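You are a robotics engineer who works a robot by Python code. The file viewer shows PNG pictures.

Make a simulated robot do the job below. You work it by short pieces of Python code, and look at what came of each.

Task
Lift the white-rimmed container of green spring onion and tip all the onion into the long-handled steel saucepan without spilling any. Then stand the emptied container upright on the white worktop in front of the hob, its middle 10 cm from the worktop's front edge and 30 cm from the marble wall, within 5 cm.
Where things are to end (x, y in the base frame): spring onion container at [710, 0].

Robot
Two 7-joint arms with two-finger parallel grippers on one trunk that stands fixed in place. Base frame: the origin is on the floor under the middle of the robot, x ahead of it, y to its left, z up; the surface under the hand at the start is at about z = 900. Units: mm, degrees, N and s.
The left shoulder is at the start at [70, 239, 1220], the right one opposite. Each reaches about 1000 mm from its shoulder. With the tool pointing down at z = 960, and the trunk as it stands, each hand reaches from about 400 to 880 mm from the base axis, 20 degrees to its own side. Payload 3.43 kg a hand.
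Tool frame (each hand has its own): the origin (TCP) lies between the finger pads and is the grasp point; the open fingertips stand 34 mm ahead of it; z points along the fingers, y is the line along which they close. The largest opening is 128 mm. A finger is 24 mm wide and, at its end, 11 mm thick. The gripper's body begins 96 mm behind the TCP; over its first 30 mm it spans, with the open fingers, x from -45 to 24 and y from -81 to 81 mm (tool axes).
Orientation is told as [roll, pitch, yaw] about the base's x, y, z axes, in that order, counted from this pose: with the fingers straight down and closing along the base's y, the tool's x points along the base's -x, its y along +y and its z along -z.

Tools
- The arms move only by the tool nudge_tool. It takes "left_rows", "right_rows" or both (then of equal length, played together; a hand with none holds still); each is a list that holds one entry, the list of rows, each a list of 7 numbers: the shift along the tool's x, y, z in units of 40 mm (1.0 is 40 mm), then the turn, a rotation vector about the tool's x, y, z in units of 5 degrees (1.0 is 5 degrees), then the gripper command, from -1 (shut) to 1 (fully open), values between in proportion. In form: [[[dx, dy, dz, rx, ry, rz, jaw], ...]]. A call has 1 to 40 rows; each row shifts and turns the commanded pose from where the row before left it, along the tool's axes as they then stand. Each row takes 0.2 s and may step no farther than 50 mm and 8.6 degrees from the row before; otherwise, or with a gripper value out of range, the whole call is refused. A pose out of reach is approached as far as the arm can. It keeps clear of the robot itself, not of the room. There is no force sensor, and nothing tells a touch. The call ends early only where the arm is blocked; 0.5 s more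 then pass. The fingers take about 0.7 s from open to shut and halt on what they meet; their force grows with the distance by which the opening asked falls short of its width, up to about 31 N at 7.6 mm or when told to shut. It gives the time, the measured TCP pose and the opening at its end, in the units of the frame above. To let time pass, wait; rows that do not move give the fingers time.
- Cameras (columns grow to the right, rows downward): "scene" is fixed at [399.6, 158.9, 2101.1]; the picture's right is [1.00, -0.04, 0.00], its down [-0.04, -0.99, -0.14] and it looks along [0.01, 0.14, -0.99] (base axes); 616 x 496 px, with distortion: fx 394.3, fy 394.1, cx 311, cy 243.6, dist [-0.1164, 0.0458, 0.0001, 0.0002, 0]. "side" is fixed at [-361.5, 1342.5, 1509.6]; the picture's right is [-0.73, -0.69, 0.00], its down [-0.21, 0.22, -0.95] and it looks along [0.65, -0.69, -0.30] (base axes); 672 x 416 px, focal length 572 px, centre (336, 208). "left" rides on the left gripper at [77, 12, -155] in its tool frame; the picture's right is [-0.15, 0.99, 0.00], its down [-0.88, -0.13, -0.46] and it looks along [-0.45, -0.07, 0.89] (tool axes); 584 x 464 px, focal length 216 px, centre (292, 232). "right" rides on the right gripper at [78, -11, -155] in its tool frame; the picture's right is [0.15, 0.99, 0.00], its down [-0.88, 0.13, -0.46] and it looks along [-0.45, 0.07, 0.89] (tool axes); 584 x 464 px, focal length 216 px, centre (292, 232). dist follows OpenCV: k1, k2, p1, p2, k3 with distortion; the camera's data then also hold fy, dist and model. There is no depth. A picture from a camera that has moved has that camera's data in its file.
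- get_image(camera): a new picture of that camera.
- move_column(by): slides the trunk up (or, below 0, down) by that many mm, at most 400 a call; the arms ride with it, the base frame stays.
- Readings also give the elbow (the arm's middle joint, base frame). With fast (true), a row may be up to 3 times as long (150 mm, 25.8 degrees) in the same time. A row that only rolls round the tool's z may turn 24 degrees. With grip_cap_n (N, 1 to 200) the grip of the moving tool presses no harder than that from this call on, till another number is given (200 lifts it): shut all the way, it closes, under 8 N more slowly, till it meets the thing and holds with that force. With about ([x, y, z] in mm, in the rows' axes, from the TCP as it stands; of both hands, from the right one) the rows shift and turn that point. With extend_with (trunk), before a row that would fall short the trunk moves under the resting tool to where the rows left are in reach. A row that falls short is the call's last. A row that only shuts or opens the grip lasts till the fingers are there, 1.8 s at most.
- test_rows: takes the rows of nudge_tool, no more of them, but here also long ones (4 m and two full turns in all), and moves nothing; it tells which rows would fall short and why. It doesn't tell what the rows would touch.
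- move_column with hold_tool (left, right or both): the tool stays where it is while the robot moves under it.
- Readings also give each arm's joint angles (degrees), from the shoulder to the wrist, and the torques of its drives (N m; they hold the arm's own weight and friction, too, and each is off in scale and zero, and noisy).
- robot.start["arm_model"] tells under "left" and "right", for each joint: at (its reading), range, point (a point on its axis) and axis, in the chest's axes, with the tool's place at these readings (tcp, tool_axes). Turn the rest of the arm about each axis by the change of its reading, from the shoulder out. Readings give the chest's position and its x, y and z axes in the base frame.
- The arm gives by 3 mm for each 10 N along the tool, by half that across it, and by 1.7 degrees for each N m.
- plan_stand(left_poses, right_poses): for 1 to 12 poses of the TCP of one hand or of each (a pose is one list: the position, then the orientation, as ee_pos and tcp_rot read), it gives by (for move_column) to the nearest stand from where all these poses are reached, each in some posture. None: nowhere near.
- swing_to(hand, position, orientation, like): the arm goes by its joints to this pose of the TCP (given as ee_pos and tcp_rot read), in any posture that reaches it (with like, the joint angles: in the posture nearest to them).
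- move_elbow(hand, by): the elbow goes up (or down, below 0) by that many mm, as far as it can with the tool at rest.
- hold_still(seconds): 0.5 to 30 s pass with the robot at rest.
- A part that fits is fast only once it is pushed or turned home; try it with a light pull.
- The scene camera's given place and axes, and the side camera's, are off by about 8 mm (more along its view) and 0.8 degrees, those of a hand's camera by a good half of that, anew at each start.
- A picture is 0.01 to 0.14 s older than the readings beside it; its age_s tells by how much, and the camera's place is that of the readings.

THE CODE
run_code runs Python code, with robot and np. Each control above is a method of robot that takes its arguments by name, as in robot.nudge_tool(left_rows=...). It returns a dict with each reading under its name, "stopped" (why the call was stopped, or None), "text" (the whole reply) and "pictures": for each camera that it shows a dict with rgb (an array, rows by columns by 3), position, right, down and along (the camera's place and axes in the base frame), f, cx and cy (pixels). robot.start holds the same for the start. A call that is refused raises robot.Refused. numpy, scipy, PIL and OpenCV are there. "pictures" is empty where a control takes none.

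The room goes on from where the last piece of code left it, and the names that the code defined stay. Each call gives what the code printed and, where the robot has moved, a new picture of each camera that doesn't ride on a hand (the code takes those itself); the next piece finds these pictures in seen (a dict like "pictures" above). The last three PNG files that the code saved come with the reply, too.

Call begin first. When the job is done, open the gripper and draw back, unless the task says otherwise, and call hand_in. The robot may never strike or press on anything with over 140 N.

Request:
begin()

```text
The code runs in /workdir/runs/start0.
t: 0.0
left_ee_pos: [463.2, 545.5, 1387.2]
left_tcp_rot: [-0.1, 0.0, -0.1]
left_gripper_width: 128.2
left_joint angles: [123.7, -3.1, 69.8, 78.0, 58.4, 115.1, 91.7]
left_joint torques: [30.04, -7.28, -9.16, -1.4, -0.06, 0.01, -0.32]
left_elbow: [422.5, 251.2, 1469.7]
right_ee_pos: [519.8, 51.4, 1314.2]
right_tcp_rot: [0.0, -0.1, -0.1]
right_gripper_width: 127.9
right_joint angles: [123.4, 7.5, -84.8, 81.4, -58.1, 103.1, -100.8]
right_joint torques: [21.84, 3.49, 8.34, -4.02, 0.08, -0.14, 0.06]
right_elbow: [425.8, -263.8, 1460.2]
trunk travel left (down, up): [-700.0, 240.0]
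chest position: [5.4, 1.2, 1220.3]
chest axes: [[1.0, 0.0004, -0.0041], [-0.0004, 1.0, -0.001], [0.0041, 0.001, 1.0]]
at 0 s; pictures: scene, side
```

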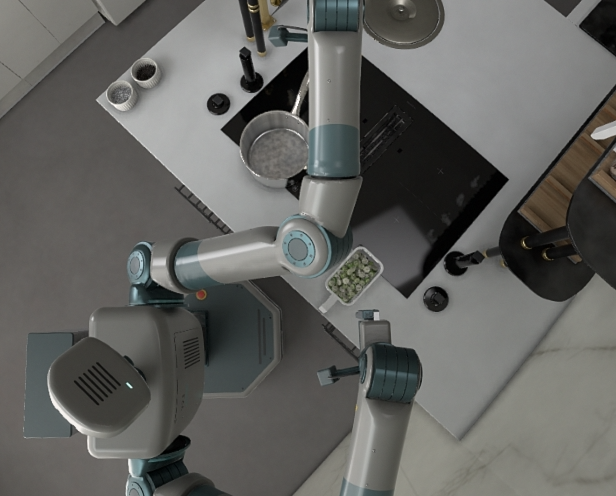

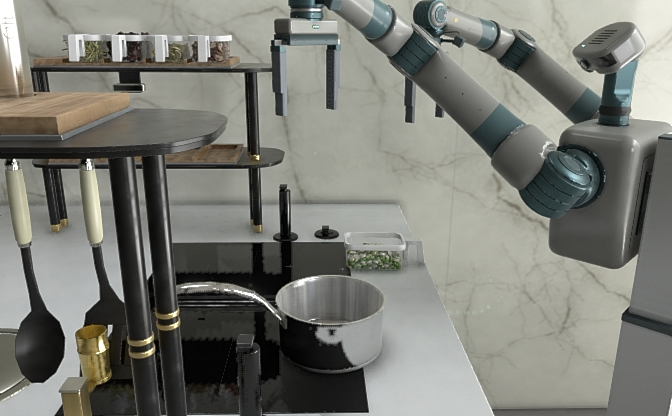

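```python
from PIL import Image
import cv2
def save(p,name,scale=2,crop=None):
    im=Image.fromarray(np.asarray(p['rgb']).astype(np.uint8))
    if crop: im=im.crop(crop)
    im=im.resize((int(im.width*scale),int(im.height*scale)),Image.LANCZOS)
    im.save(name)
print(robot.start.keys())
print(robot.start['arm_model'])
P0={}
for c in ['scene','side','left','right']:
    r=robot.get_image(camera=c)
    P0[c]=r['pictures'][c]
    print(c,{k:v for k,v in P0[c].items() if k!='rgb'})
save(P0['scene'],'a.png',2);save(P0['left'],'b.png',2);save(P0['right'],'c.png',2)
```

```text
dict_keys(['stopped', 'text', 't', 'left_ee_pos', 'left_tcp_rot', 'left_gripper_width', 'left_joint angles', 'left_joint torques', 'left_elbow', 'right_ee_pos', 'right_tcp_rot', 'right_gripper_width', 'right_joint angles', 'right_joint torques', 'right_elbow', 'trunk travel left (down, up)', 'chest position', 'chest axes', 'pictures', 'arm_model'])
{'left': {'at': [123.71, -3.13, 69.75, 78.02, 58.41, 115.07, 91.68], 'range': [[-66.0, 170.0], [-23.0, 147.0], [-147.0, 147.0], [2.0, 144.0], [-164.0, 164.0], [-115.0, 115.0], [-172.0, 172.0]], 'point': [[64.9, 162.0, 0.8], [64.9, 238.2, 0.9], [171.4, 231.1, 72.5], [414.9, 245.1, 250.1], [445.0, 334.4, 311.6], [450.6, 541.5, 409.0], [450.9, 541.6, 354.0]], 'axis': [[0.0, -1.0, -0.001], [-0.5584, -0.0009, 0.8295], [-0.8283, 0.0552, -0.5576], [-0.5396, -0.3464, 0.7674], [-0.0245, -0.9046, -0.4255], [-0.9995, 0.0301, -0.0066], [-0.0067, -0.0019, 1.0]], 'slides': [False, False, False, False, False, False, False], 'tcp': [452.1, 541.9, 173.0], 'tool_axes': [[-1.0, 0.0009, -0.0067], [0.0009, 1.0, 0.0019], [0.0067, 0.0019, -1.0]]}, 'right': {'at': [123.39, 7.55, -84.76, 81.42, -58.11, 103.12, -100.77], 'range': [[-66.0, 170.0], [-23.0, 147.0], [-147.0, 147.0], [2.0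, 144.0], [-164.0, 164.0], [-115.0, 115.0], [-172.0, 172.0]], 'point': [[64.9, -164.6, 0.5], [64.9, -240.7, 0.4], [171.0, -257.7, 70.9], [420.5, -265.0, 240.4], [466.3, -171.1, 282.1], [507.7, 47.8, 334.7], [508.1, 47.9, 279.7]], 'axis': [[0.0, -1.0, -0.001], [0.5539, 0.0009, -0.8326], [0.8254, -0.1319, 0.5489], [-0.5615, -0.0913, 0.8224], [0.1808, 0.9563, 0.2297], [-0.9822, 0.1875, -0.0074], [0.0078, 0.0012, -1.0]], 'slides': [False, False, False, False, False, False, False], 'tcp': [509.5, 48.1, 98.7], 'tool_axes': [[-1.0, 0.0006, -0.0078], [0.0006, 1.0, 0.0012], [0.0078, 0.0012, -1.0]]}}
scene {'position': array([ 399.6,  158.9, 2101.1]), 'right': array([ 0.9993, -0.0363,  0.    ]), 'down': array([-0.0359, -0.9899, -0.137 ]), 'along': array([ 0.005 ,  0.1369, -0.9906]), 'f': 394.3, 'cx': 311.0, 'cy': 243.6, 'fy': 394.1, 'dist': array([-1.164e-01,  4.580e-02,  1.000e-04,  2.000e-04,  0.000e+00]), 'model': 'radial', 'age_s': 0.039}
side {'position': array([-361.5, 1342.5, 1509.6]), 'right': array([-0.7272, -0.6865,  0.    ]), 'down': array([-0.2076,  0.2199, -0.9532]), 'along': array([ 0.6543, -0.6931, -0.3024]), 'f': 571.5, 'cx': 336.0, 'cy': 208.0, 'age_s': 0.052}
left {'position': array([ 386.8,  555.8, 1542.2]), 'right': array([ 0.1469,  0.9892, -0.    ]), 'down': array([ 0.8816, -0.1309,  0.4535]), 'along': array([ 0.4486, -0.0666, -0.8912]), 'f': 215.8, 'cx': 292.0, 'cy': 232.0, 'age_s': 0.036}
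right {'position': array([ 442.5,   39.4, 1467.8]), 'right': array([-0.1465,  0.9893, -0.0023]), 'down': array([0.8803, 0.1314, 0.4559]), 'along': array([ 0.4513,  0.0648, -0.89  ]), 'f': 215.8, 'cx': 292.0, 'cy': 232.0, 'age_s': 0.048}
at 0 s; pictures: a.png, b.png, c.png
```

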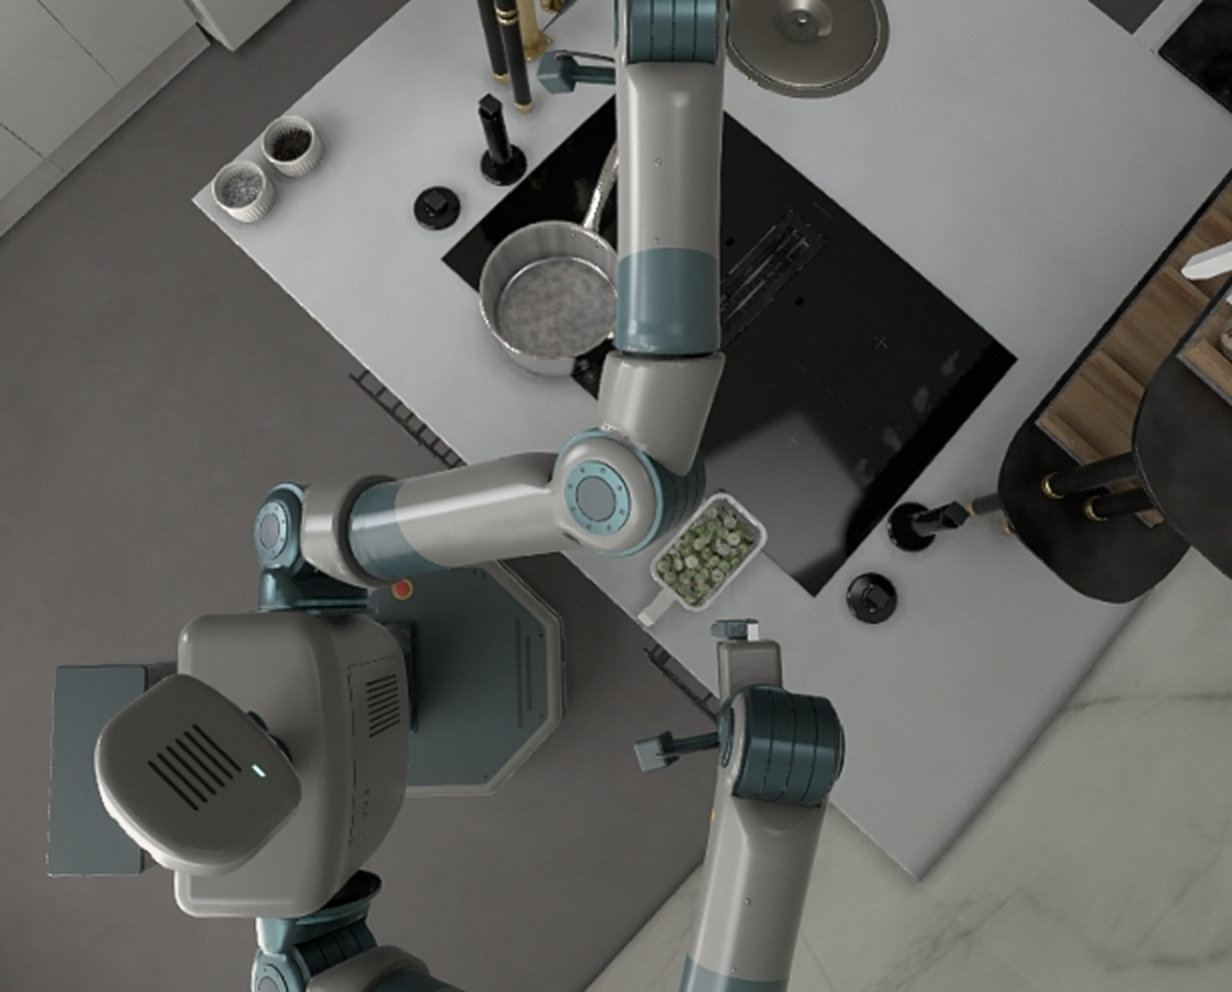

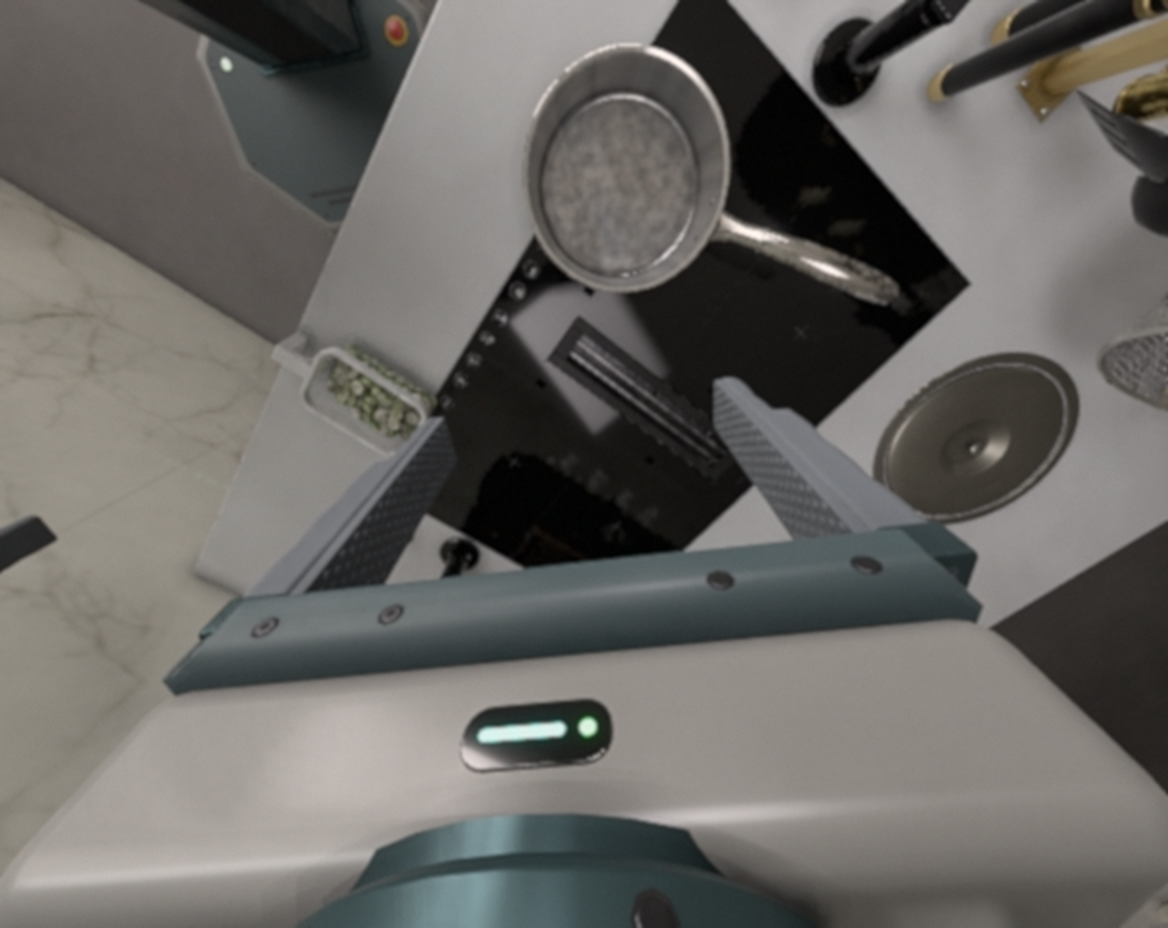

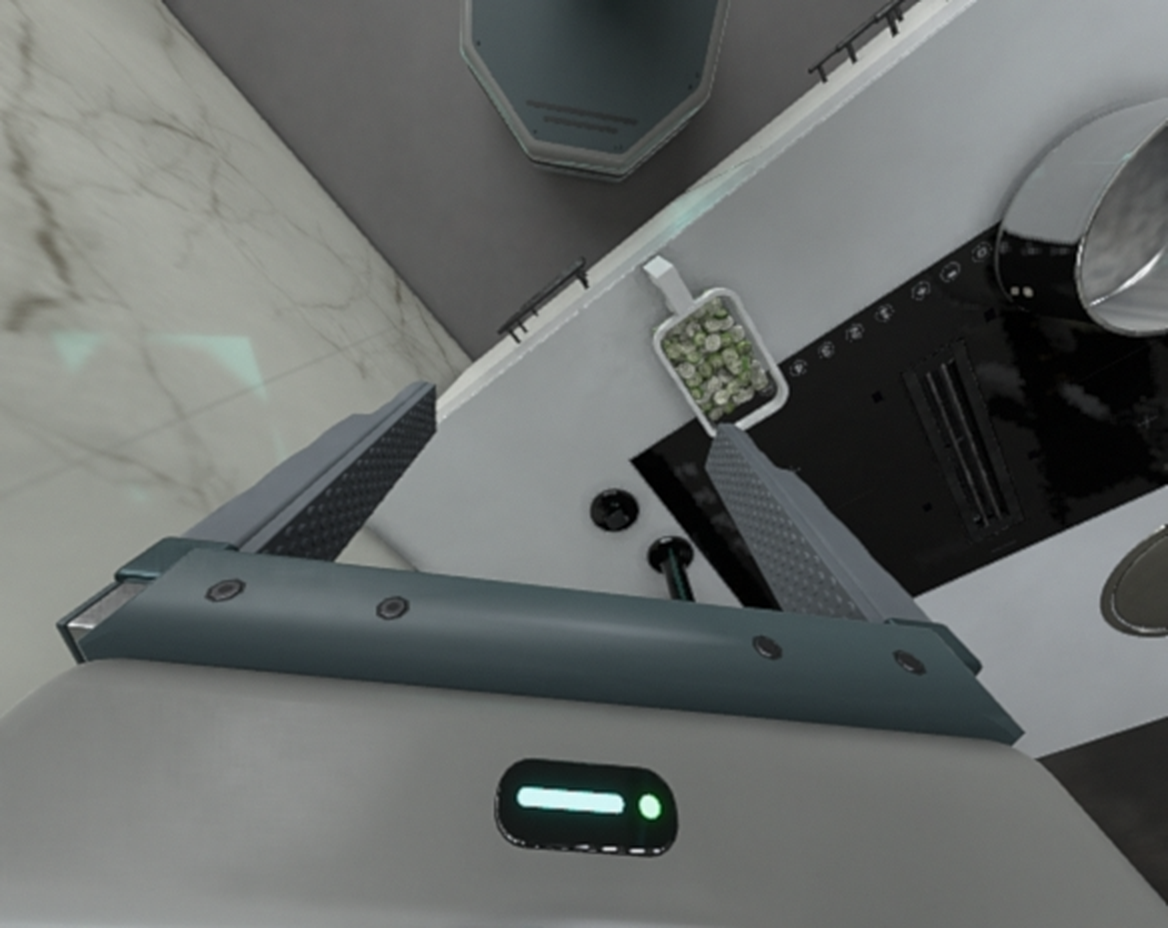

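```python
from scipy.spatial.transform import Rotation as Rot
def ray(p,u,v):
    fx=p['f'];fy=p.get('fy',fx)
    if 'dist' in p and p['dist'] is not None:
        K=np.array([[fx,0,p['cx']],[0,fy,p['cy']],[0,0,1.]])
        x,y=cv2.undistortPoints(np.array([[[u,v]]],float),K,np.array(p['dist'],float))[0,0]
    else: x=(u-p['cx'])/fx;y=(v-p['cy'])/fy
    d=x*np.array(p['right'])+y*np.array(p['down'])+np.array(p['along'])
    return np.array(p['position'],float),d/np.linalg.norm(d)
def onz(p,u,v,z):
    o,d=ray(p,u,v);return o+d*(z-o[2])/d[2]
def proj(p,X):
    X=np.array(X,float)-p['position']
    z=X@p['along'];x=X@p['right']/z;y=X@p['down']/z
    if 'dist' in p:
        k1,k2,p1,p2,k3=p['dist'];r2=x*x+y*y;s=1+k1*r2+k2*r2*r2+k3*r2**3
        x,y=x*s+2*p1*x*y+p2*(r2+2*x*x),y*s+p1*(r2+2*y*y)+2*p2*x*y
    return np.array([p['cx']+p['f']*x,p['cy']+p.get('fy',p['f'])*y])
def tri(obs):
    A=np.zeros((3,3));b=np.zeros(3)
    for p,u,v in obs:
        o,d=ray(p,u,v);M=np.eye(3)-np.outer(d,d);A+=M;b+=M@o
    X=np.linalg.solve(A,b)
    return X,[np.round(proj(p,X)-[u,v],1) for p,u,v in obs]
save(P0['scene'],'a.png',8,(300,220,420,340));save(P0['side'],'b.png',8,(320,200,450,300));save(P0['right'],'c.png',8,(300,110,420,230))
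```

```text
at 0 s; pictures: a.png, b.png, c.png
```

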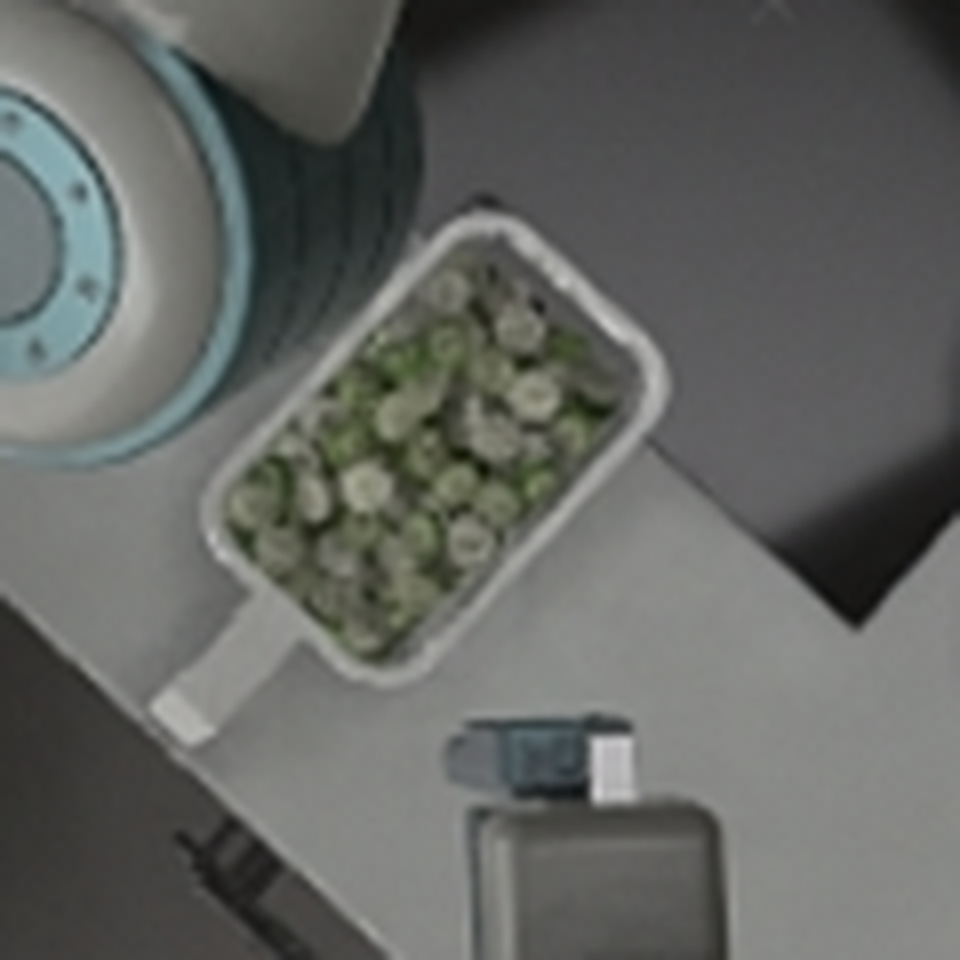

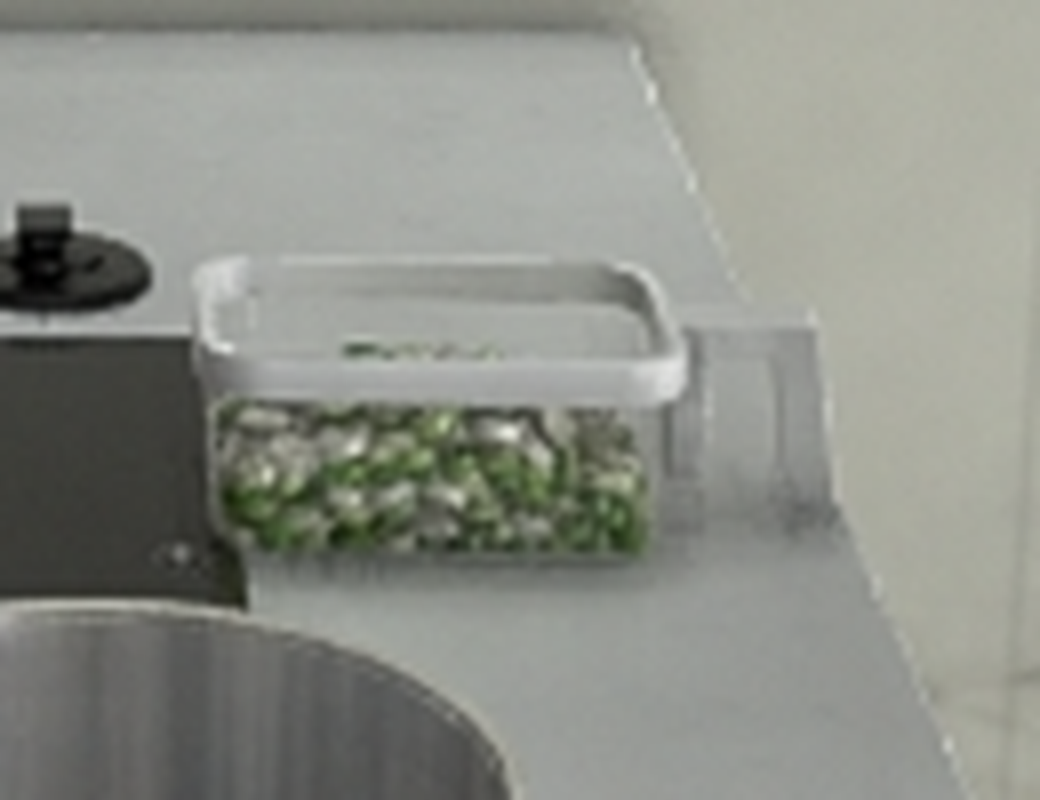

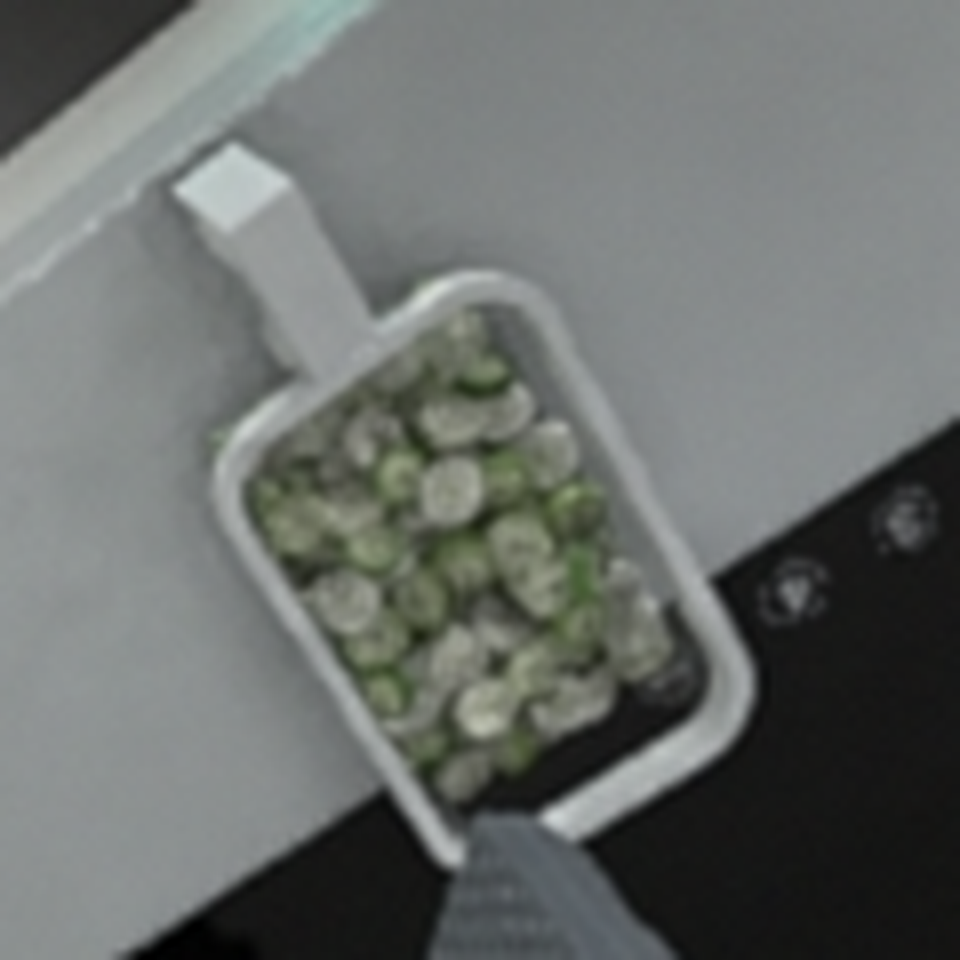

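```python
S,D,L,R=P0['scene'],P0['side'],P0['left'],P0['right']
def sc(x,y): return (S,300+x/8,220+y/8)
def sd(x,y): return (D,320+x/8,200+y/8)
def rc(x,y): return (R,300+x/8,110+y/8)
for n,o in dict(h=[sc(171,728),rc(203,165),sd(815,318)],A=[sc(205,520),rc(490,272),sd(672,365)],B=[sc(385,685),rc(215,475),sd(635,263)],C=[sc(668,385),rc(450,870),sd(205,263)],D=[sc(487,210),rc(755,700),sd(210,358)]).items():
    print(n,tri(o),tri(o[:2])[0])
# hob corners
print('hob near right',tri([sc(858,630),(R,631/2,459/2)]))
print('hob far left',tri([(S,443/2,259/2)]*1+[(D,366,412)]))
print('hob far right',onz(S,1018/2,358/2,900))
print('worktop corner wall',onz(S,918/2,880/2,900),onz(D,320+632/8,200+35/8,900),onz(L,193/2,572/2,900),'other',onz(S,193/2,200/2,900))
print('wall pts',onz(S,1100/2,685/2,900), onz(D,320,200+28/8,900))
print('target',proj(S,[710,0,900]),proj(R,[710,0,900]))
save(P0['side'],'a.png',4,(130,170,450,416));save(P0['scene'],'b.png',5,(200,40,360,220));save(P0['left'],'c.png',4,(230,0,490,200))
```

```text
h (array([446.74087993, 121.12350054, 958.82098459]), [array([ 6.5, -0.4]), array([ 4.8, -0.7]), array([7.1, 1.1])]) [439.91646692 119.28533564 897.52507032]
A (array([458.38053272, 197.62058421, 961.36061746]), [array([ 5.3, -1.3]), array([ 2.4, -2.4]), array([4.5, 0.8])]) [453.49797917 194.43376908 960.06187182]
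B (array([520.90946028, 135.46008854, 965.03882875]), [array([ 5.6, -1. ]), array([ 2.5, -2.5]), array([4.3, 0.6])]) [512.64425071 130.01471599 990.37737878]
C (array([629.30471255, 237.83808049, 963.85545466]), [array([ 5.6, -0.6]), array([ 3. , -2.3]), array([4.1, 1. ])]) [618.45486084 229.42085867 984.9419622 ]
D (array([563.38817347, 307.90649607, 966.60585553]), [array([ 4.5, -1.9]), array([ 1.4, -1.7]), array([4.2, 1. ])]) [555.29304679 298.15502636 985.14851911]
hob near right (array([683.00723832, 141.50090039, 952.98390794]), [array([1.3, 1.3]), array([ 1.7, -1.1])])
hob far left (array([139.42682476, 719.02411001, 900.80094925]), [array([ 3.4, -2.7]), array([8.6, 1.4])])
hob far right [1055.75929082  513.32140583  900.        ]
worktop corner wall [ 826.40251815 -284.02540515  900.        ] [ 822.20693949 -241.74387421  900.        ] [ 829.50197956 -266.23349145  900.        ] other [-305.16648614  844.08222778  900.        ]
wall pts [1135.90085119  -11.94752575  900.        ] [1036.5208397   -54.11143164  900.        ]
target [415.86313741 346.66345385] [265.39800473 222.11632631]
at 0 s; pictures: a.png, b.png, c.png
```

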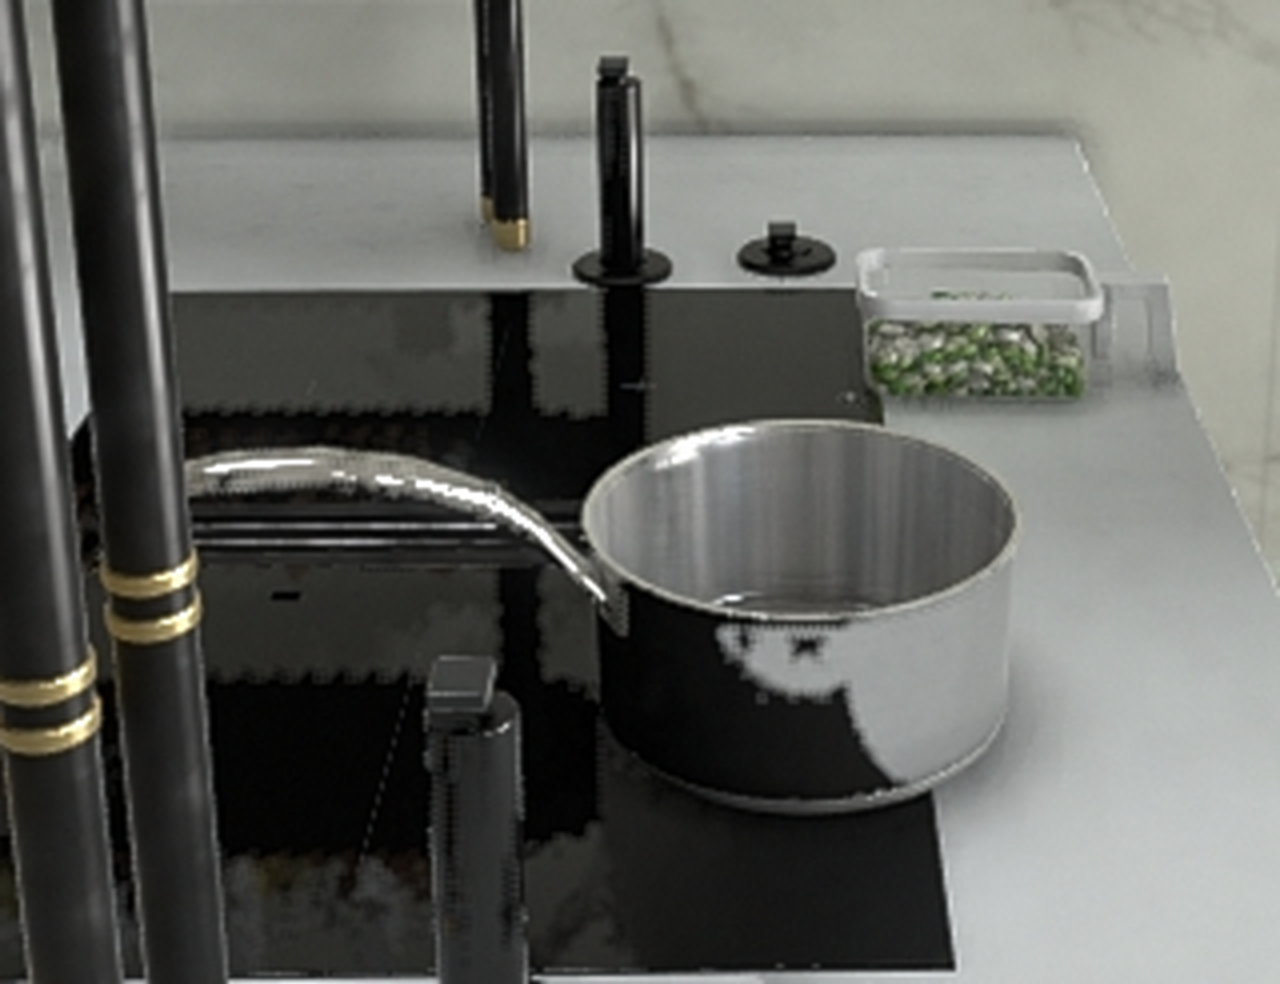

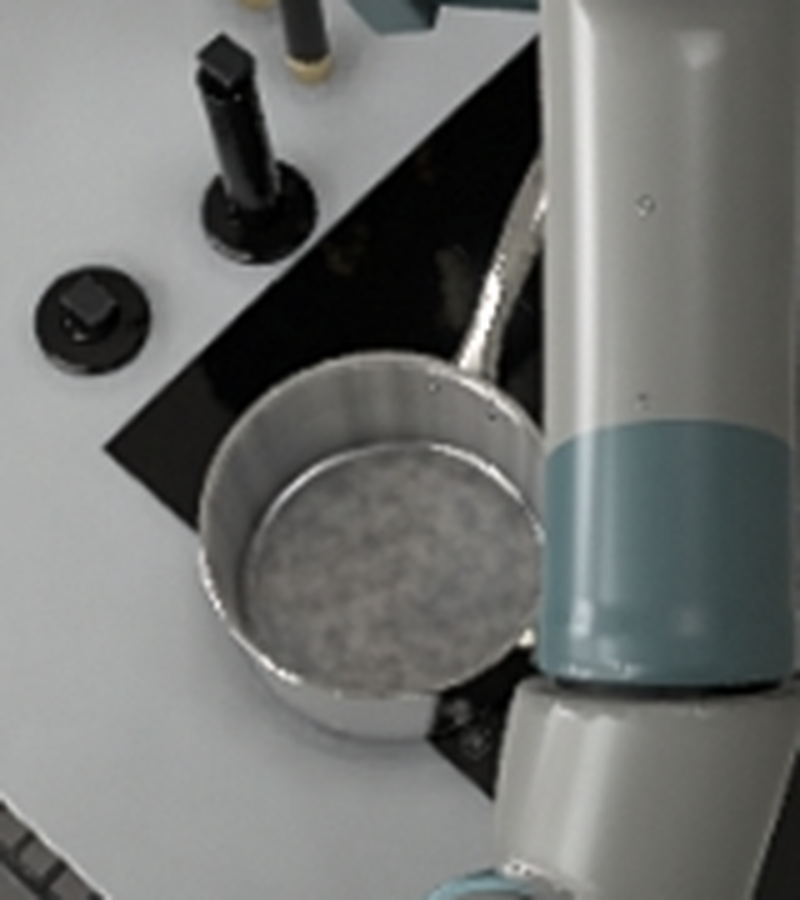

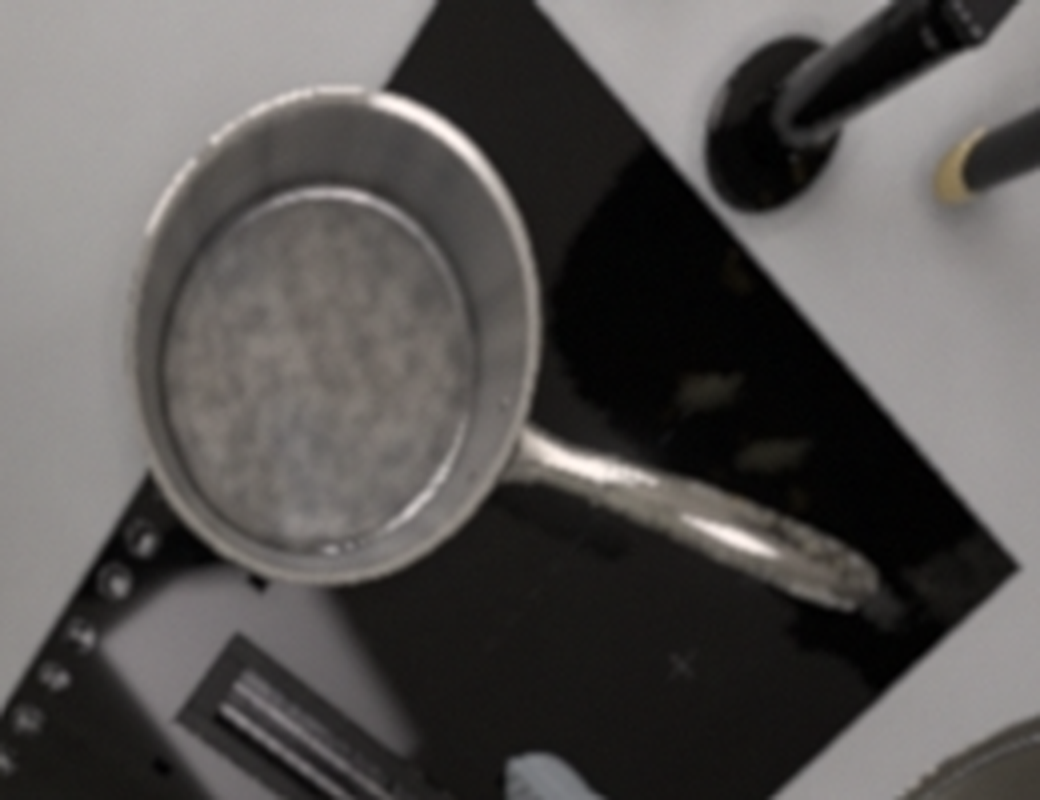

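```python
from scipy.optimize import least_squares
R0=np.diag([-1.,1,-1])
def rpy2R(r): return Rot.from_euler('xyz',r,degrees=True).as_matrix()@R0
def R2rpy(M): return Rot.from_matrix(M@R0.T).as_euler('xyz',degrees=True)
AM=robot.start['arm_model']
CH=np.array(robot.start['chest position']);CA=np.array(robot.start['chest axes']).T
def rod(a,t):
    K=np.array([[0,-a[2],a[1]],[a[2],0,-a[0]],[-a[1],a[0],0]]);return np.eye(3)+np.sin(t)*K+(1-np.cos(t))*K@K
def fk(h,q,dz=0,full=False):
    m=AM[h];M=np.eye(3);t=np.zeros(3);pts=[];axs=[]
    for i in range(7):
        a=np.array(m['axis'][i]);a/=np.linalg.norm(a);p=np.array(m['point'][i])
        pts.append(CA@(M@p+t)+CH+[0,0,dz]);axs.append(CA@M@a)
        Ri=rod(a,np.radians(q[i]-m['at'][i]))
        t=t+M@(p-Ri@p);M=M@Ri
    P=CA@(M@np.array(m['tcp'])+t)+CH+[0,0,dz];Rr=CA@M@np.array(m['tool_axes']).T
    return (P,Rr,np.array(pts),np.array(axs)) if full else (P,Rr)
def ik(h,P,Rr,q0,dz=0,marg=3,it=60):
    rg=np.array(AM[h]['range']);lo=rg[:,0]+marg;hi=rg[:,1]-marg
    q=np.clip(np.array(q0,float),lo,hi)
    for k in range(it):
        p,r,pts,axs=fk(h,q,dz,True)
        e=np.r_[(P-p)/300,Rot.from_matrix(Rr@r.T).as_rotvec()]
        if np.linalg.norm(e)<1e-3: return q,True
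        J=np.vstack([np.cross(axs,p-pts).T/300,axs.T])
        for _ in range(2):
            dq=J.T@np.linalg.solve(J@J.T+0.003*np.eye(6),e)
            sat=((q<=lo+1e-6)&(dq<0))|((q>=hi-1e-6)&(dq>0))
            if not sat.any():break
            J=J.copy();J[:,sat]=0
        dq=np.degrees(dq);dq*=min(1,25/max(1e-9,np.abs(dq).max()))
        q=np.clip(q+dq,lo,hi)
    return q,False
print(fk('left',robot.start['left_joint angles']))
# pan rim fit
pl=[(230+x/4,y/4) for x,y in [(330,88),(540,320),(320,582),(135,330),(200,150),(480,165),(490,490),(185,510)]]
ps=[(200+x/5,40+y/5) for x,y in [(385,352),(200,540),(380,695),(260,400),(500,390),(260,660),(500,660)]]
pd=[(130+x/4,170+y/4) for x,y in [(583,520),(800,422),(1020,515),(800,618),(650,452),(950,448),(650,590),(950,588)]]
def fitc(p,pts,z):
    X=np.array([onz(p,u,v,z)[:2] for u,v in pts])
    s=least_squares(lambda c:np.linalg.norm(X-c[:2],axis=1)-c[2],np.r_[X.mean(0),100]);return s.x.round(1),np.abs(s.fun).max().round(1)
for z in [990,1000,1010,1020]: print(z,fitc(L,pl,z),fitc(S,ps,z),fitc(D,pd,z))
def toolR(az,pit,up=True):
    a,t=np.radians([az,pit])
    z=np.array([np.cos(a)*np.cos(t),np.sin(a)*np.cos(t),-np.sin(t)])
    x=np.array([np.cos(a)*np.sin(t),np.sin(a)*np.sin(t),np.cos(t)])*(1 if up else -1)
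    return np.column_stack([x,np.cross(z,x),z])
rng=np.random.default_rng(0)
def sols(h,P,Rr,dz,n=25):
    rg=np.array(AM[h]['range']);out=[]
    for i in range(n):
        q,ok=ik(h,np.array(P,float),Rr,rng.uniform(rg[:,0],rg[:,1]),dz)
        if ok: out.append(q)
    return out
for dz in [-200,0,200]:
  for th in [15,30]:
    s=sols('left',[515,190,950],toolR(46,th),dz)
    print(dz,th,len(s))
    for q in s[:5]: print('   ',q.round(),fk('left',q,dz,True)[2][3].round())
```

```text
(array([ 458.07424986,  543.49019185, 1390.5608081 ]), array([[-1.00002908e+00,  4.02892525e-04,  2.08354772e-03],
       [ 3.85127812e-04,  1.00000261e+00, -4.45072344e-04],
       [-2.08582957e-03, -4.51906055e-04, -1.00003088e+00]]))
990 (array([333.5, 610.5, 109.6]), np.float64(2.6)) (array([313.7, 613.8, 109.5]), np.float64(2.4)) (array([361.2, 593.3, 108.1]), np.float64(1.6))
1000 (array([334.5, 609.5, 107.7]), np.float64(2.6)) (array([314.4, 609.7, 108.5]), np.float64(2.4)) (array([347.2, 607.7, 106. ]), np.float64(1.6))
1010 (array([335.4, 608.5, 105.7]), np.float64(2.5)) (array([315.2, 605.6, 107.5]), np.float64(2.4)) (array([333.3, 622.1, 103.9]), np.float64(1.5))
1020 (array([336.4, 607.5, 103.7]), np.float64(2.5)) (array([316. , 601.5, 106.5]), np.float64(2.4)) (array([319.4, 636.6, 101.8]), np.float64(1.5))
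-200 15 4
    [ 29. -19. -32. 136. 100. 105.  10.] [289.  85. 685.]
    [  31.  -16.  -34.  136.  -79. -109. -169.] [304. 104. 686.]
    [ 31. -16. -34. 136. 101. 109.  11.] [306. 107. 687.]
    [ 29. -19. -32. 136. 100. 104.  10.] [287.  82. 685.]
-200 30 4
    [ 126.   15. -118.  135.  -99.  109.  156.] [ 420.  320. 1256.]
    [ 126.   14. -119.  135.  -99.  109.  156.] [ 420.  319. 1258.]
    [ 127.   14. -119.  135.  -99.  108.  156.] [ 417.  316. 1263.]
    [ 128.   14. -120.  135.  -99.  107.  157.] [ 415.  314. 1266.]
0 15 7
    [ -2. -20. -25. 126. 100.  75.  41.] [ 83.  83. 821.]
    [ 15.   4. -46. 126. 111. 110.  51.] [200. 249. 811.]
    [ 15.   5. -47. 126. 111. 110.  51.] [202. 251. 812.]
    [ -0. -16. -27. 126. 102.  80.  42.] [ 96. 110. 812.]
    [  -3.  -20.  -24.  126.  -80.  -74. -139.] [ 82.  80. 822.]
0 30 9
    [ 102.    7. -133.  130.   62. -110.   -8.] [ 494.  269. 1288.]
    [  14.   -5.  -34.  130.  -62. -112. -141.] [199. 183. 814.]
    [  9. -13. -28. 130. 114. 101.  34.] [163. 127. 817.]
    [  6. -19. -24. 130. 112.  93.  30.] [141.  85. 826.]
    [  13.   -6.  -34.  130.  -62. -111. -142.] [195. 178. 814.]
200 15 4
    [-11. -20. -13. 101.  89.  57.  76.] [  24.   86. 1022.]
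    [  15.   15.  -63.  101.  -55. -110.  -89.] [ 194.  323. 1018.]
    [ -11.  -20.  -13.  101.  -91.  -57. -104.] [  24.   86. 1022.]
    [ 17.  16. -66. 101. 127. 112.  93.] [ 207.  329. 1023.]
200 30 10
    [  75.    8. -136.  109. -140.  112.  168.] [ 476.  280. 1286.]
    [ 13.  14. -53. 109. 136. 108.  83.] [ 182.  316. 1013.]
    [  -4.   -7.  -25.  109.  -63.  -81. -117.] [ 68. 171. 996.]
    [  76.    8. -137.  109. -139.  111.  169.] [ 479.  274. 1292.]
    [  76.    7. -138.  109. -139.  110.  169.] [ 479.  272. 1293.]
at 0 s; pictures: none, as the robot has not moved
```

```python
import time
def contR(az,al):  # container axes: x long (toward pour lip), y left, z up
    return Rot.from_euler('ZY',[az,al],degrees=True).as_matrix()
PAN=np.array([330,610,1003.])
def margin(h,q):
    rg=np.array(AM[h]['range']);return np.minimum(q-rg[:,0],rg[:,1]-q).min()
def ikn(h,P,Rr,q0,dz,steps=3):
    rg=np.array(AM[h]['range'])
    q,ok=ik(h,P,Rr,q0,dz,marg=0.5,it=25)
    if not ok: return q,ok
    for s in range(steps):
        p,r,pts,axs=fk(h,q,dz,True);J=np.vstack([np.cross(axs,p-pts).T/300,axs.T])
        n=np.linalg.svd(J)[2][-1]
        g=-1/(q-rg[:,0]+2)**2+1/(rg[:,1]-q+2)**2
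        d=-(g@n)*1500
        d=np.clip(d,-3,3)
        q2,ok2=ik(h,P,Rr,q+d*n,dz,marg=0.5,it=8)
        if ok2:q=q2
    return q,True
def pourposes(th,up,psi,als):
    G=toolR(0,th,up);out=[]
    for al in als:
        C=contR(psi,al);lip=PAN+[0,0,20]
        out.append((lip+C@np.array([-105,0,-15.]),C@G))
    return out
t0=time.time()
for th in [25,35,45]:
  for up in [True,False]:
    for dz in [0,200]:
        s=sols('left',[520,195,952],toolR(46,th,up),dz,20)
        s=[ikn('left',np.array([520,195,952.]),toolR(46,th,up),q,dz,12)[0] for q in s]
        u=[]
        for q in s:
            if all(np.abs(q-x).max()>30 for x in u):u.append(q)
        print(th,up,dz,[(q.round().astype(int).tolist(),round(margin('left',q))) for q in u])
print(time.time()-t0)
```

```text
25 True 0 [([9, -9, -31, 129, -67, -100, -142], 14), ([9, -10, -30, 129, 113, 99, 37], 13), ([105, 1, -140, 129, 65, -107, -2], 7)]
25 True 200 [([77, 3, -143, 106, 44, -111, -7], 4), ([4, 7, -42, 106, -57, -96, -104], 19), ([5, 7, -42, 106, 123, 97, 77], 18)]
25 False 0 [([9, -10, -31, 129, -67, -99, 38], 13), ([105, 1, -140, 129, -115, 107, -2], 7)]
25 False 200 [([4, 6, -41, 106, -58, -95, 76], 20), ([5, 7, -42, 106, 123, 96, -104], 19)]
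35 True 0 [([106, 9, -135, 131, 64, -102, -9], 12), ([101, 13, -128, 131, -119, 109, 167], 5), ([12, -14, -25, 130, 118, 105, 30], 9), ([12, -14, -25, 131, -62, -106, -150], 9)]
35 True 200 [([75, 13, -132, 111, -142, 109, 163], 6), ([78, 11, -136, 111, 41, -106, -14], 9), ([-1, -5, -26, 111, -56, -87, -119], 18), ([-2, -6, -25, 111, 124, 86, 60], 17)]
35 False 0 [([12, -14, -25, 131, 118, 106, -150], 9), ([102, 12, -130, 131, 61, -108, 167], 5), ([107, 8, -135, 131, -116, 102, -9], 12), ([12, -14, -25, 131, -62, -105, 30], 9)]
35 False 200 [([5, 6, -37, 111, 132, 99, -110], 16), ([1, -1, -30, 111, -53, -92, 64], 22), ([78, 10, -137, 111, -138, 106, -13], 9)]
45 True 0 [([16, -20, -17, 131, 121, 111, 22], 3), ([106, 17, -128, 131, 64, -98, -18], 13), ([16, -20, -17, 131, -59, -111, -158], 3), ([103, 19, -124, 131, -117, 102, 160], 12)]
45 True 200 [([5, 2, -30, 114, -40, -101, -117], 14), ([1, -6, -21, 114, 134, 93, 54], 17), ([74, 20, -125, 114, -142, 103, 156], 12)]
45 False 0 [([103, 19, -124, 131, 63, -102, 160], 12), ([16, -19, -18, 131, -59, -112, 23], 3), ([106, 17, -128, 131, -116, 98, -18], 13), ([15, -20, -17, 131, 121, 110, -158], 3)]
45 False 200 [([1, -6, -22, 114, 134, 93, -126], 17), ([78, 17, -130, 114, -139, 99, -20], 16), ([5, 2, -30, 114, -40, -101, 63], 14), ([73, 21, -122, 114, 36, -105, 154], 10)]
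10.784179210662842
at 0 s; pictures: none, as the robot has not moved
```

```python
from scipy.spatial.transform import Slerp
def interp(poses,ds=40,da=8):
    out=[poses[0]]
    for (p0,r0),(p1,r1) in zip(poses[:-1],poses[1:]):
        rv=Rot.from_matrix(r1@r0.T).as_rotvec()
        n=int(max(1,np.ceil(np.linalg.norm(np.array(p1)-p0)/ds),np.ceil(np.degrees(np.linalg.norm(rv))/da)))
        for i in range(1,n+1):
            out.append((np.array(p0)+(np.array(p1)-p0)*i/n,Rot.from_rotvec(rv*i/n).as_matrix()@r0))
    return out
def follow(h,path,q,dz):
    qs=[]
    for P,Rr in path:
        q2,ok=ikn(h,P,Rr,q,dz,2)
        if not ok or (qs and np.abs(q2-q).max()>35): return qs,False
        q=q2;qs.append(q)
    return qs,True
t0=time.time()
als=list(range(0,141,10))
for th,dz,q0,name in [(30,200,[4,7,-42,106,-57,-96,-104],'lowA'),(30,200,[4,7,-42,106,123,97,77],'lowB'),(35,100,[92,9,-135,121,54,-102,-9],'highA'),(35,100,[90,13,-128,121,-129,109,165],'highB')]:
    for psi in [-60,-30,0,45,90,120,150]:
        pre=interp([(np.array([520,195,952.]),toolR(46,th)),(np.array([520,195,1090.]),toolR(46,th)),(pourposes(th,True,psi,[0])[0][0]+[0,0,80],toolR(psi,th))])
        pp=pourposes(th,True,psi,als)
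        pp=[(p+[0,0,max(0,80-a*1.3)],r) for (p,r),a in zip(pp,als)]
        qs,ok=follow('left',pre+pp,np.array(q0,float),dz)
        n=len(qs)-len(pre)
        print(name,psi,ok,'pre fail' if n<=0 else als[n-1], round(min(margin('left',q) for q in qs)) if qs else None, qs[-1].round() if qs else None)
print(time.time()-t0)
```

```text
lowA -60 False pre fail 4 [  -2.    8.  -24.  140.  -41.  -94. -141.]
lowA -30 False pre fail 4 [  -2.    6.  -25.  140.  -46.  -95. -140.]
lowA 0 False pre fail 5 [  -2.    3.  -25.  139.  -50.  -96. -140.]
lowA 45 False pre fail 4 [  -5.    2.  -22.  140.  -54.  -97. -139.]
lowA 90 False 20 1 [  13.   -8.   33.  143.  -51. -111. -160.]
lowA 120 False 60 0 [  61.   -3.   77.  122.  -69. -114. -172.]
lowA 150 False 90 4 [  90.   20.  105.  117.  -77. -106. -168.]
lowB -60 False pre fail 4 [ -3.   6. -23. 140. 138.  92.  37.]
lowB -30 False pre fail 4 [ -3.   4. -23. 140. 134.  94.  38.]
lowB 0 False pre fail 5 [ -3.   2. -24. 139. 129.  95.  39.]
lowB 45 False pre fail 4 [ -5.   0. -21. 140. 125.  96.  40.]
lowB 90 False 120 1 [ 97.  48. 132.  62.  52. 112.  -6.]
lowB 120 False 130 3 [101.  60. 136.  71.  64. 112.   4.]
lowB 150 True 140 5 [107.  70. 136.  90.  78. 109.  -0.]
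highA -60 False pre fail 3 [ 111.   15. -136.  141.   57. -103.  -13.]
highA -30 False pre fail 3 [ 112.   14. -136.  141.   59. -103.  -11.]
highA 0 False pre fail 4 [ 112.   13. -135.  140.   62. -103.   -9.]
highA 45 False pre fail 5 [ 112.   12. -135.  139.   65. -102.   -8.]
highA 90 False pre fail 1 [ 112.   22. -138.  143.   72. -105.    2.]
highA 120 True 140 4 [ 139.  121. -130.   68.  151. -103.  -95.]
highA 150 True 140 3 [ 133.  144. -113.   97.  140.  -74.  -79.]
highB -60 False pre fail 3 [ 108.   18. -132.  141. -124.  107.  164.]
highB -30 False pre fail 3 [ 108.   17. -132.  141. -122.  108.  166.]
highB 0 False pre fail 4 [ 108.   17. -131.  140. -120.  108.  168.]
highB 45 False pre fail 3 [ 107.   16. -129.  139. -116.  109.  169.]
highB 90 False pre fail 2 [ 107.   16. -128.  135. -113.  110.  170.]
highB 120 False pre fail 2 [ 107.   16. -128.  133. -111.  109.  170.]
highB 150 False pre fail 0 [ 106.   18. -127.  130. -107.  111.  172.]
2.2574265003204346
at 0 s; pictures: none, as the robot has not moved
```

```python
def show(h,q,dz):
    p,r,pts,axs=fk(h,q,dz,True);cam=p+r@np.array([77,12,-155.])
    print(np.round(q).astype(int),'el',pts[3].round(),'wr',pts[5].round(),'tcp',p.round(),'m',round(margin(h,q)))
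q=np.array(robot.start['right_joint angles'])
path=interp([(np.array([520,51,1314.]),rpy2R([0,0,0])),(np.array([400,-230,1250.]),rpy2R([0,0,30]))])
qs,ok=follow('right',path,q,0);print(ok)
for q in qs[::2]:show('right',q,0)
print('left swing')
qa=np.array(robot.start['left_joint angles'])
qb,ok=ikn('left',np.array([470,150,1120.]),toolR(46,30),[4,7,-42,106,123,97,77],230,10);print(ok)
for s in np.linspace(0,1,9):show('left',qa+(qb-qa)*s,230)
print('rack feet',onz(S,522/2,107/2,900),onz(L,938/2,92/2,900))
for z in [1250,1300,1350]: print('shelf tip',z,onz(D,226,120,z),onz(D,160,152,z),onz(D,130,100,z+30))
print('post',tri([(S,503/2,15/2),(D,168,320)]))
print('black post top',tri([(S,490/2,103/2),(D,246,338)]),'right one',tri([(S,957/2,515/2),(D,283,186)]))
```

```text
True
[ 125    7  -88   81  -56  101 -103] el [ 421. -262. 1468.] wr [ 520.   51. 1550.] tcp [ 520.   51. 1314.] m 14
[ 127   18  -90   95  -54   98 -108] el [ 405. -340. 1471.] wr [ 490.  -19. 1534.] tcp [ 490.  -19. 1298.] m 17
[ 128   28  -91  107  -53   96 -114] el [ 381. -413. 1461.] wr [ 460.  -90. 1518.] tcp [ 460.  -90. 1282.] m 19
[ 129   39  -91  117  -52   97 -122] el [ 348. -482. 1442.] wr [ 430. -160. 1502.] tcp [ 430. -160. 1266.] m 18
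[ 130   50  -91  124  -52   99 -133] el [ 303. -546. 1413.] wr [ 400. -230. 1486.] tcp [ 400. -230. 1250.] m 16
left swing
True
[124  -3  70  78  58 115  92] el [ 421.  247. 1698.] wr [ 458.  544. 1857.] tcp [ 458.  543. 1621.] m 0
[108  -4  56  84  65 113  86] el [ 472.  236. 1602.] wr [ 497.  507. 1803.] tcp [ 469.  553. 1573.] m 2
[ 93  -5  43  90  71 111  80] el [ 497.  224. 1495.] wr [ 537.  451. 1743.] tcp [ 485.  550. 1535.] m 4
[ 77  -6  30  96  78 109  75] el [ 494.  211. 1384.] wr [ 571.  379. 1668.] tcp [ 509.  529. 1496.] m 6
[ 62  -7  17 102  84 108  69] el [ 461.  197. 1277.] wr [ 588.  297. 1574.] tcp [ 538.  489. 1447.] m 7
[ 46  -8   3 108  91 106  63] el [ 400.  182. 1181.] wr [ 575.  211. 1470.] tcp [ 563.  429. 1380.] m 9
[ 31  -9 -10 115  97 104  58] el [ 315.  168. 1105.] wr [ 524.  129. 1367.] tcp [ 568.  350. 1296.] m 11
[ 15 -10 -23 121 104 102  52] el [ 211.  154. 1054.] wr [ 439.   58. 1285.] tcp [ 540.  255. 1203.] m 13
[  0 -11 -37 127 110 100  46] el [  96.  140. 1033.] wr [ 328.    3. 1238.] tcp [ 470.  150. 1120.] m 12
rack feet [259.57623656 982.57352166 900.        ] [291.24149337 985.36211589 900.        ]
shelf tip 1250 [1016.74789409  350.2674403  1250.        ] [ 754.6559622   717.42721027 1250.        ] [1433.07211231  427.60646345 1280.        ]
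shelf tip 1300 [ 751.2918282   541.37540634 1300.        ] [ 539.67985238  837.81873372 1300.        ] [1042.26808089  626.84286078 1330.        ]
shelf tip 1350 [ 485.83576231  732.48337239 1350.        ] [ 324.70374256  958.21025716 1350.        ] [ 651.46404946  826.07925811 1380.        ]
post (array([ 266.8780375 ,  989.8581392 , 1127.82659195]), [array([ 2.4, -3.9]), array([8.7, 3.6])])
black post top (array([ 239.15322586,  885.07090347, 1068.66317588]), [array([ 2.3, -2.8]), array([6.8, 2.1])]) right one (array([ 867.07684961,  255.65817069, 1055.95099563]), [array([ 2.8, -2.6]), array([3.3, 1.2])])
at 0 s; pictures: none, as the robot has not moved
```

```python
ST=dict(robot.start);JAW={'left':1.0,'right':1.0}
def upd(r,quiet=False):
    for k,v in r.items():
        if k not in('pictures',): ST[k]=v
    if not quiet:
        print('t',r.get('t'),'stopped',r.get('stopped'))
    return r
def pose(h): return np.array(ST[h+'_ee_pos'],float),rpy2R(ST[h+'_tcp_rot'])
def azpit(Rr):
    z=Rr[:,2];y=Rr[:,1]
    az=np.degrees(np.arctan2(y[0],-y[1]));f=np.array([np.cos(np.radians(az)),np.sin(np.radians(az)),0])
    return np.round([az,np.degrees(np.arctan2(-z[2],z@f)),np.degrees(np.arcsin(y[2]))],1)
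def stat(h='left'):
    p,r=pose(h);print(h,p,'az/pit/roll',azpit(r),'w',ST[h+'_gripper_width'],'q',ST[h+'_joint angles'],'el',ST[h+'_elbow'],'chest z',ST['chest position'][2])
def mkrows(path,jaw):
    rows=[]
    for (p0,r0),(p1,r1) in zip(path[:-1],path[1:]):
        rows.append([float(x) for x in np.r_[r0.T@(np.array(p1)-p0)/40,np.degrees(Rot.from_matrix(r0.T@r1).as_rotvec())/5,jaw]])
    return rows
def go(h,targets,ds=25,da=5,jaw=None,test=False,**kw):
    if jaw is not None and not test: JAW[h]=jaw
    path=interp([pose(h)]+[(np.array(p,float),r) for p,r in targets],ds,da)
    rows=mkrows(path,JAW[h])
    if test:
        r=robot.test_rows(**{h+'_rows':[rows]});print(len(rows),r['text']);return r
    for i in range(0,len(rows),40):
        r=upd(robot.nudge_tool(**{h+'_rows':[rows[i:i+40]]},**kw))
        if r['stopped']: print(r['text']);break
    stat(h);return r
def pic(c):
    return robot.get_image(camera=c)['pictures'][c]
r=go('right',[([410,-210,1270],rpy2R([0,0,30]))]);print(r['text'])
r=upd(robot.move_column(by=220));print(r['text'])
L1=pic('left');R1=pic('right');save(L1,'a.png',2);save(R1,'b.png',2)
```

```text
t 3.1 stopped None
right [ 408.7 -213.1 1268. ] az/pit/roll [-150.    89.8    0. ] w 127.9 q [122.0, 45.9, -78.9, 120.9, -52.0, 105.8, -127.3] el [339.3, -525.0, 1393.5] chest z 1218.6
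t: 3.1
left_ee_pos: [463.7, 544.0, 1387.5]
left_tcp_rot: [-0.1, 0.1, -0.1]
left_gripper_width: 128.2
left_joint angles: [123.7, -3.1, 69.8, 77.8, 58.5, 115.2, 91.9]
left_joint torques: [29.31, -7.57, -9.18, -1.37, -0.03, 0.03, -0.27]
left_elbow: [421.8, 244.1, 1466.3]
right_ee_pos: [408.7, -213.1, 1268.0]
right_tcp_rot: [0.0, 0.2, 30.0]
right_gripper_width: 127.9
right_joint angles: [122.0, 45.9, -78.9, 120.9, -52.0, 105.8, -127.3]
right_joint torques: [15.8, -4.48, 7.28, -4.12, -0.02, -0.23, 0.03]
right_elbow: [339.3, -525.0, 1393.5]
right joints allow a turn about the tool's z of: [330.0, -50.0]
trunk travel left (down, up): [-700.0, 240.0]
chest position: [5.0, 0.9, 1218.6]
chest axes: [[1.0, 0.0, -0.0038], [0.0, 1.0, 0.0], [0.0038, 0.0, 1.0]]
t 6.4 stopped None
t: 6.4
left_ee_pos: [463.7, 543.6, 1606.9]
left_tcp_rot: [-0.1, 0.1, -0.1]
left_gripper_width: 128.2
left_joint angles: [123.9, -3.0, 69.8, 77.5, 58.3, 115.3, 91.9]
left_joint torques: [30.63, -6.25, -9.11, -1.42, -0.11, 0.1, -0.32]
left_elbow: [419.9, 251.1, 1690.0]
right_ee_pos: [410.1, -213.7, 1487.8]
right_tcp_rot: [0.1, 0.2, 29.9]
right_gripper_width: 127.9
right_joint angles: [122.2, 46.0, -78.8, 120.8, -51.8, 105.9, -127.3]
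right_joint torques: [16.54, -5.67, 7.57, -4.66, 0.13, -0.08, 0.09]
right_elbow: [336.6, -525.5, 1612.2]
trunk travel left (down, up): [-920.0, 20.0]
chest position: [4.1, 0.2, 1437.5]
chest axes: [[1.0, 0.0, -0.0038], [0.0, 1.0, 0.0002], [0.0038, -0.0002, 1.0]]
at 6 s; pictures: scene, side, a.png, b.png
```

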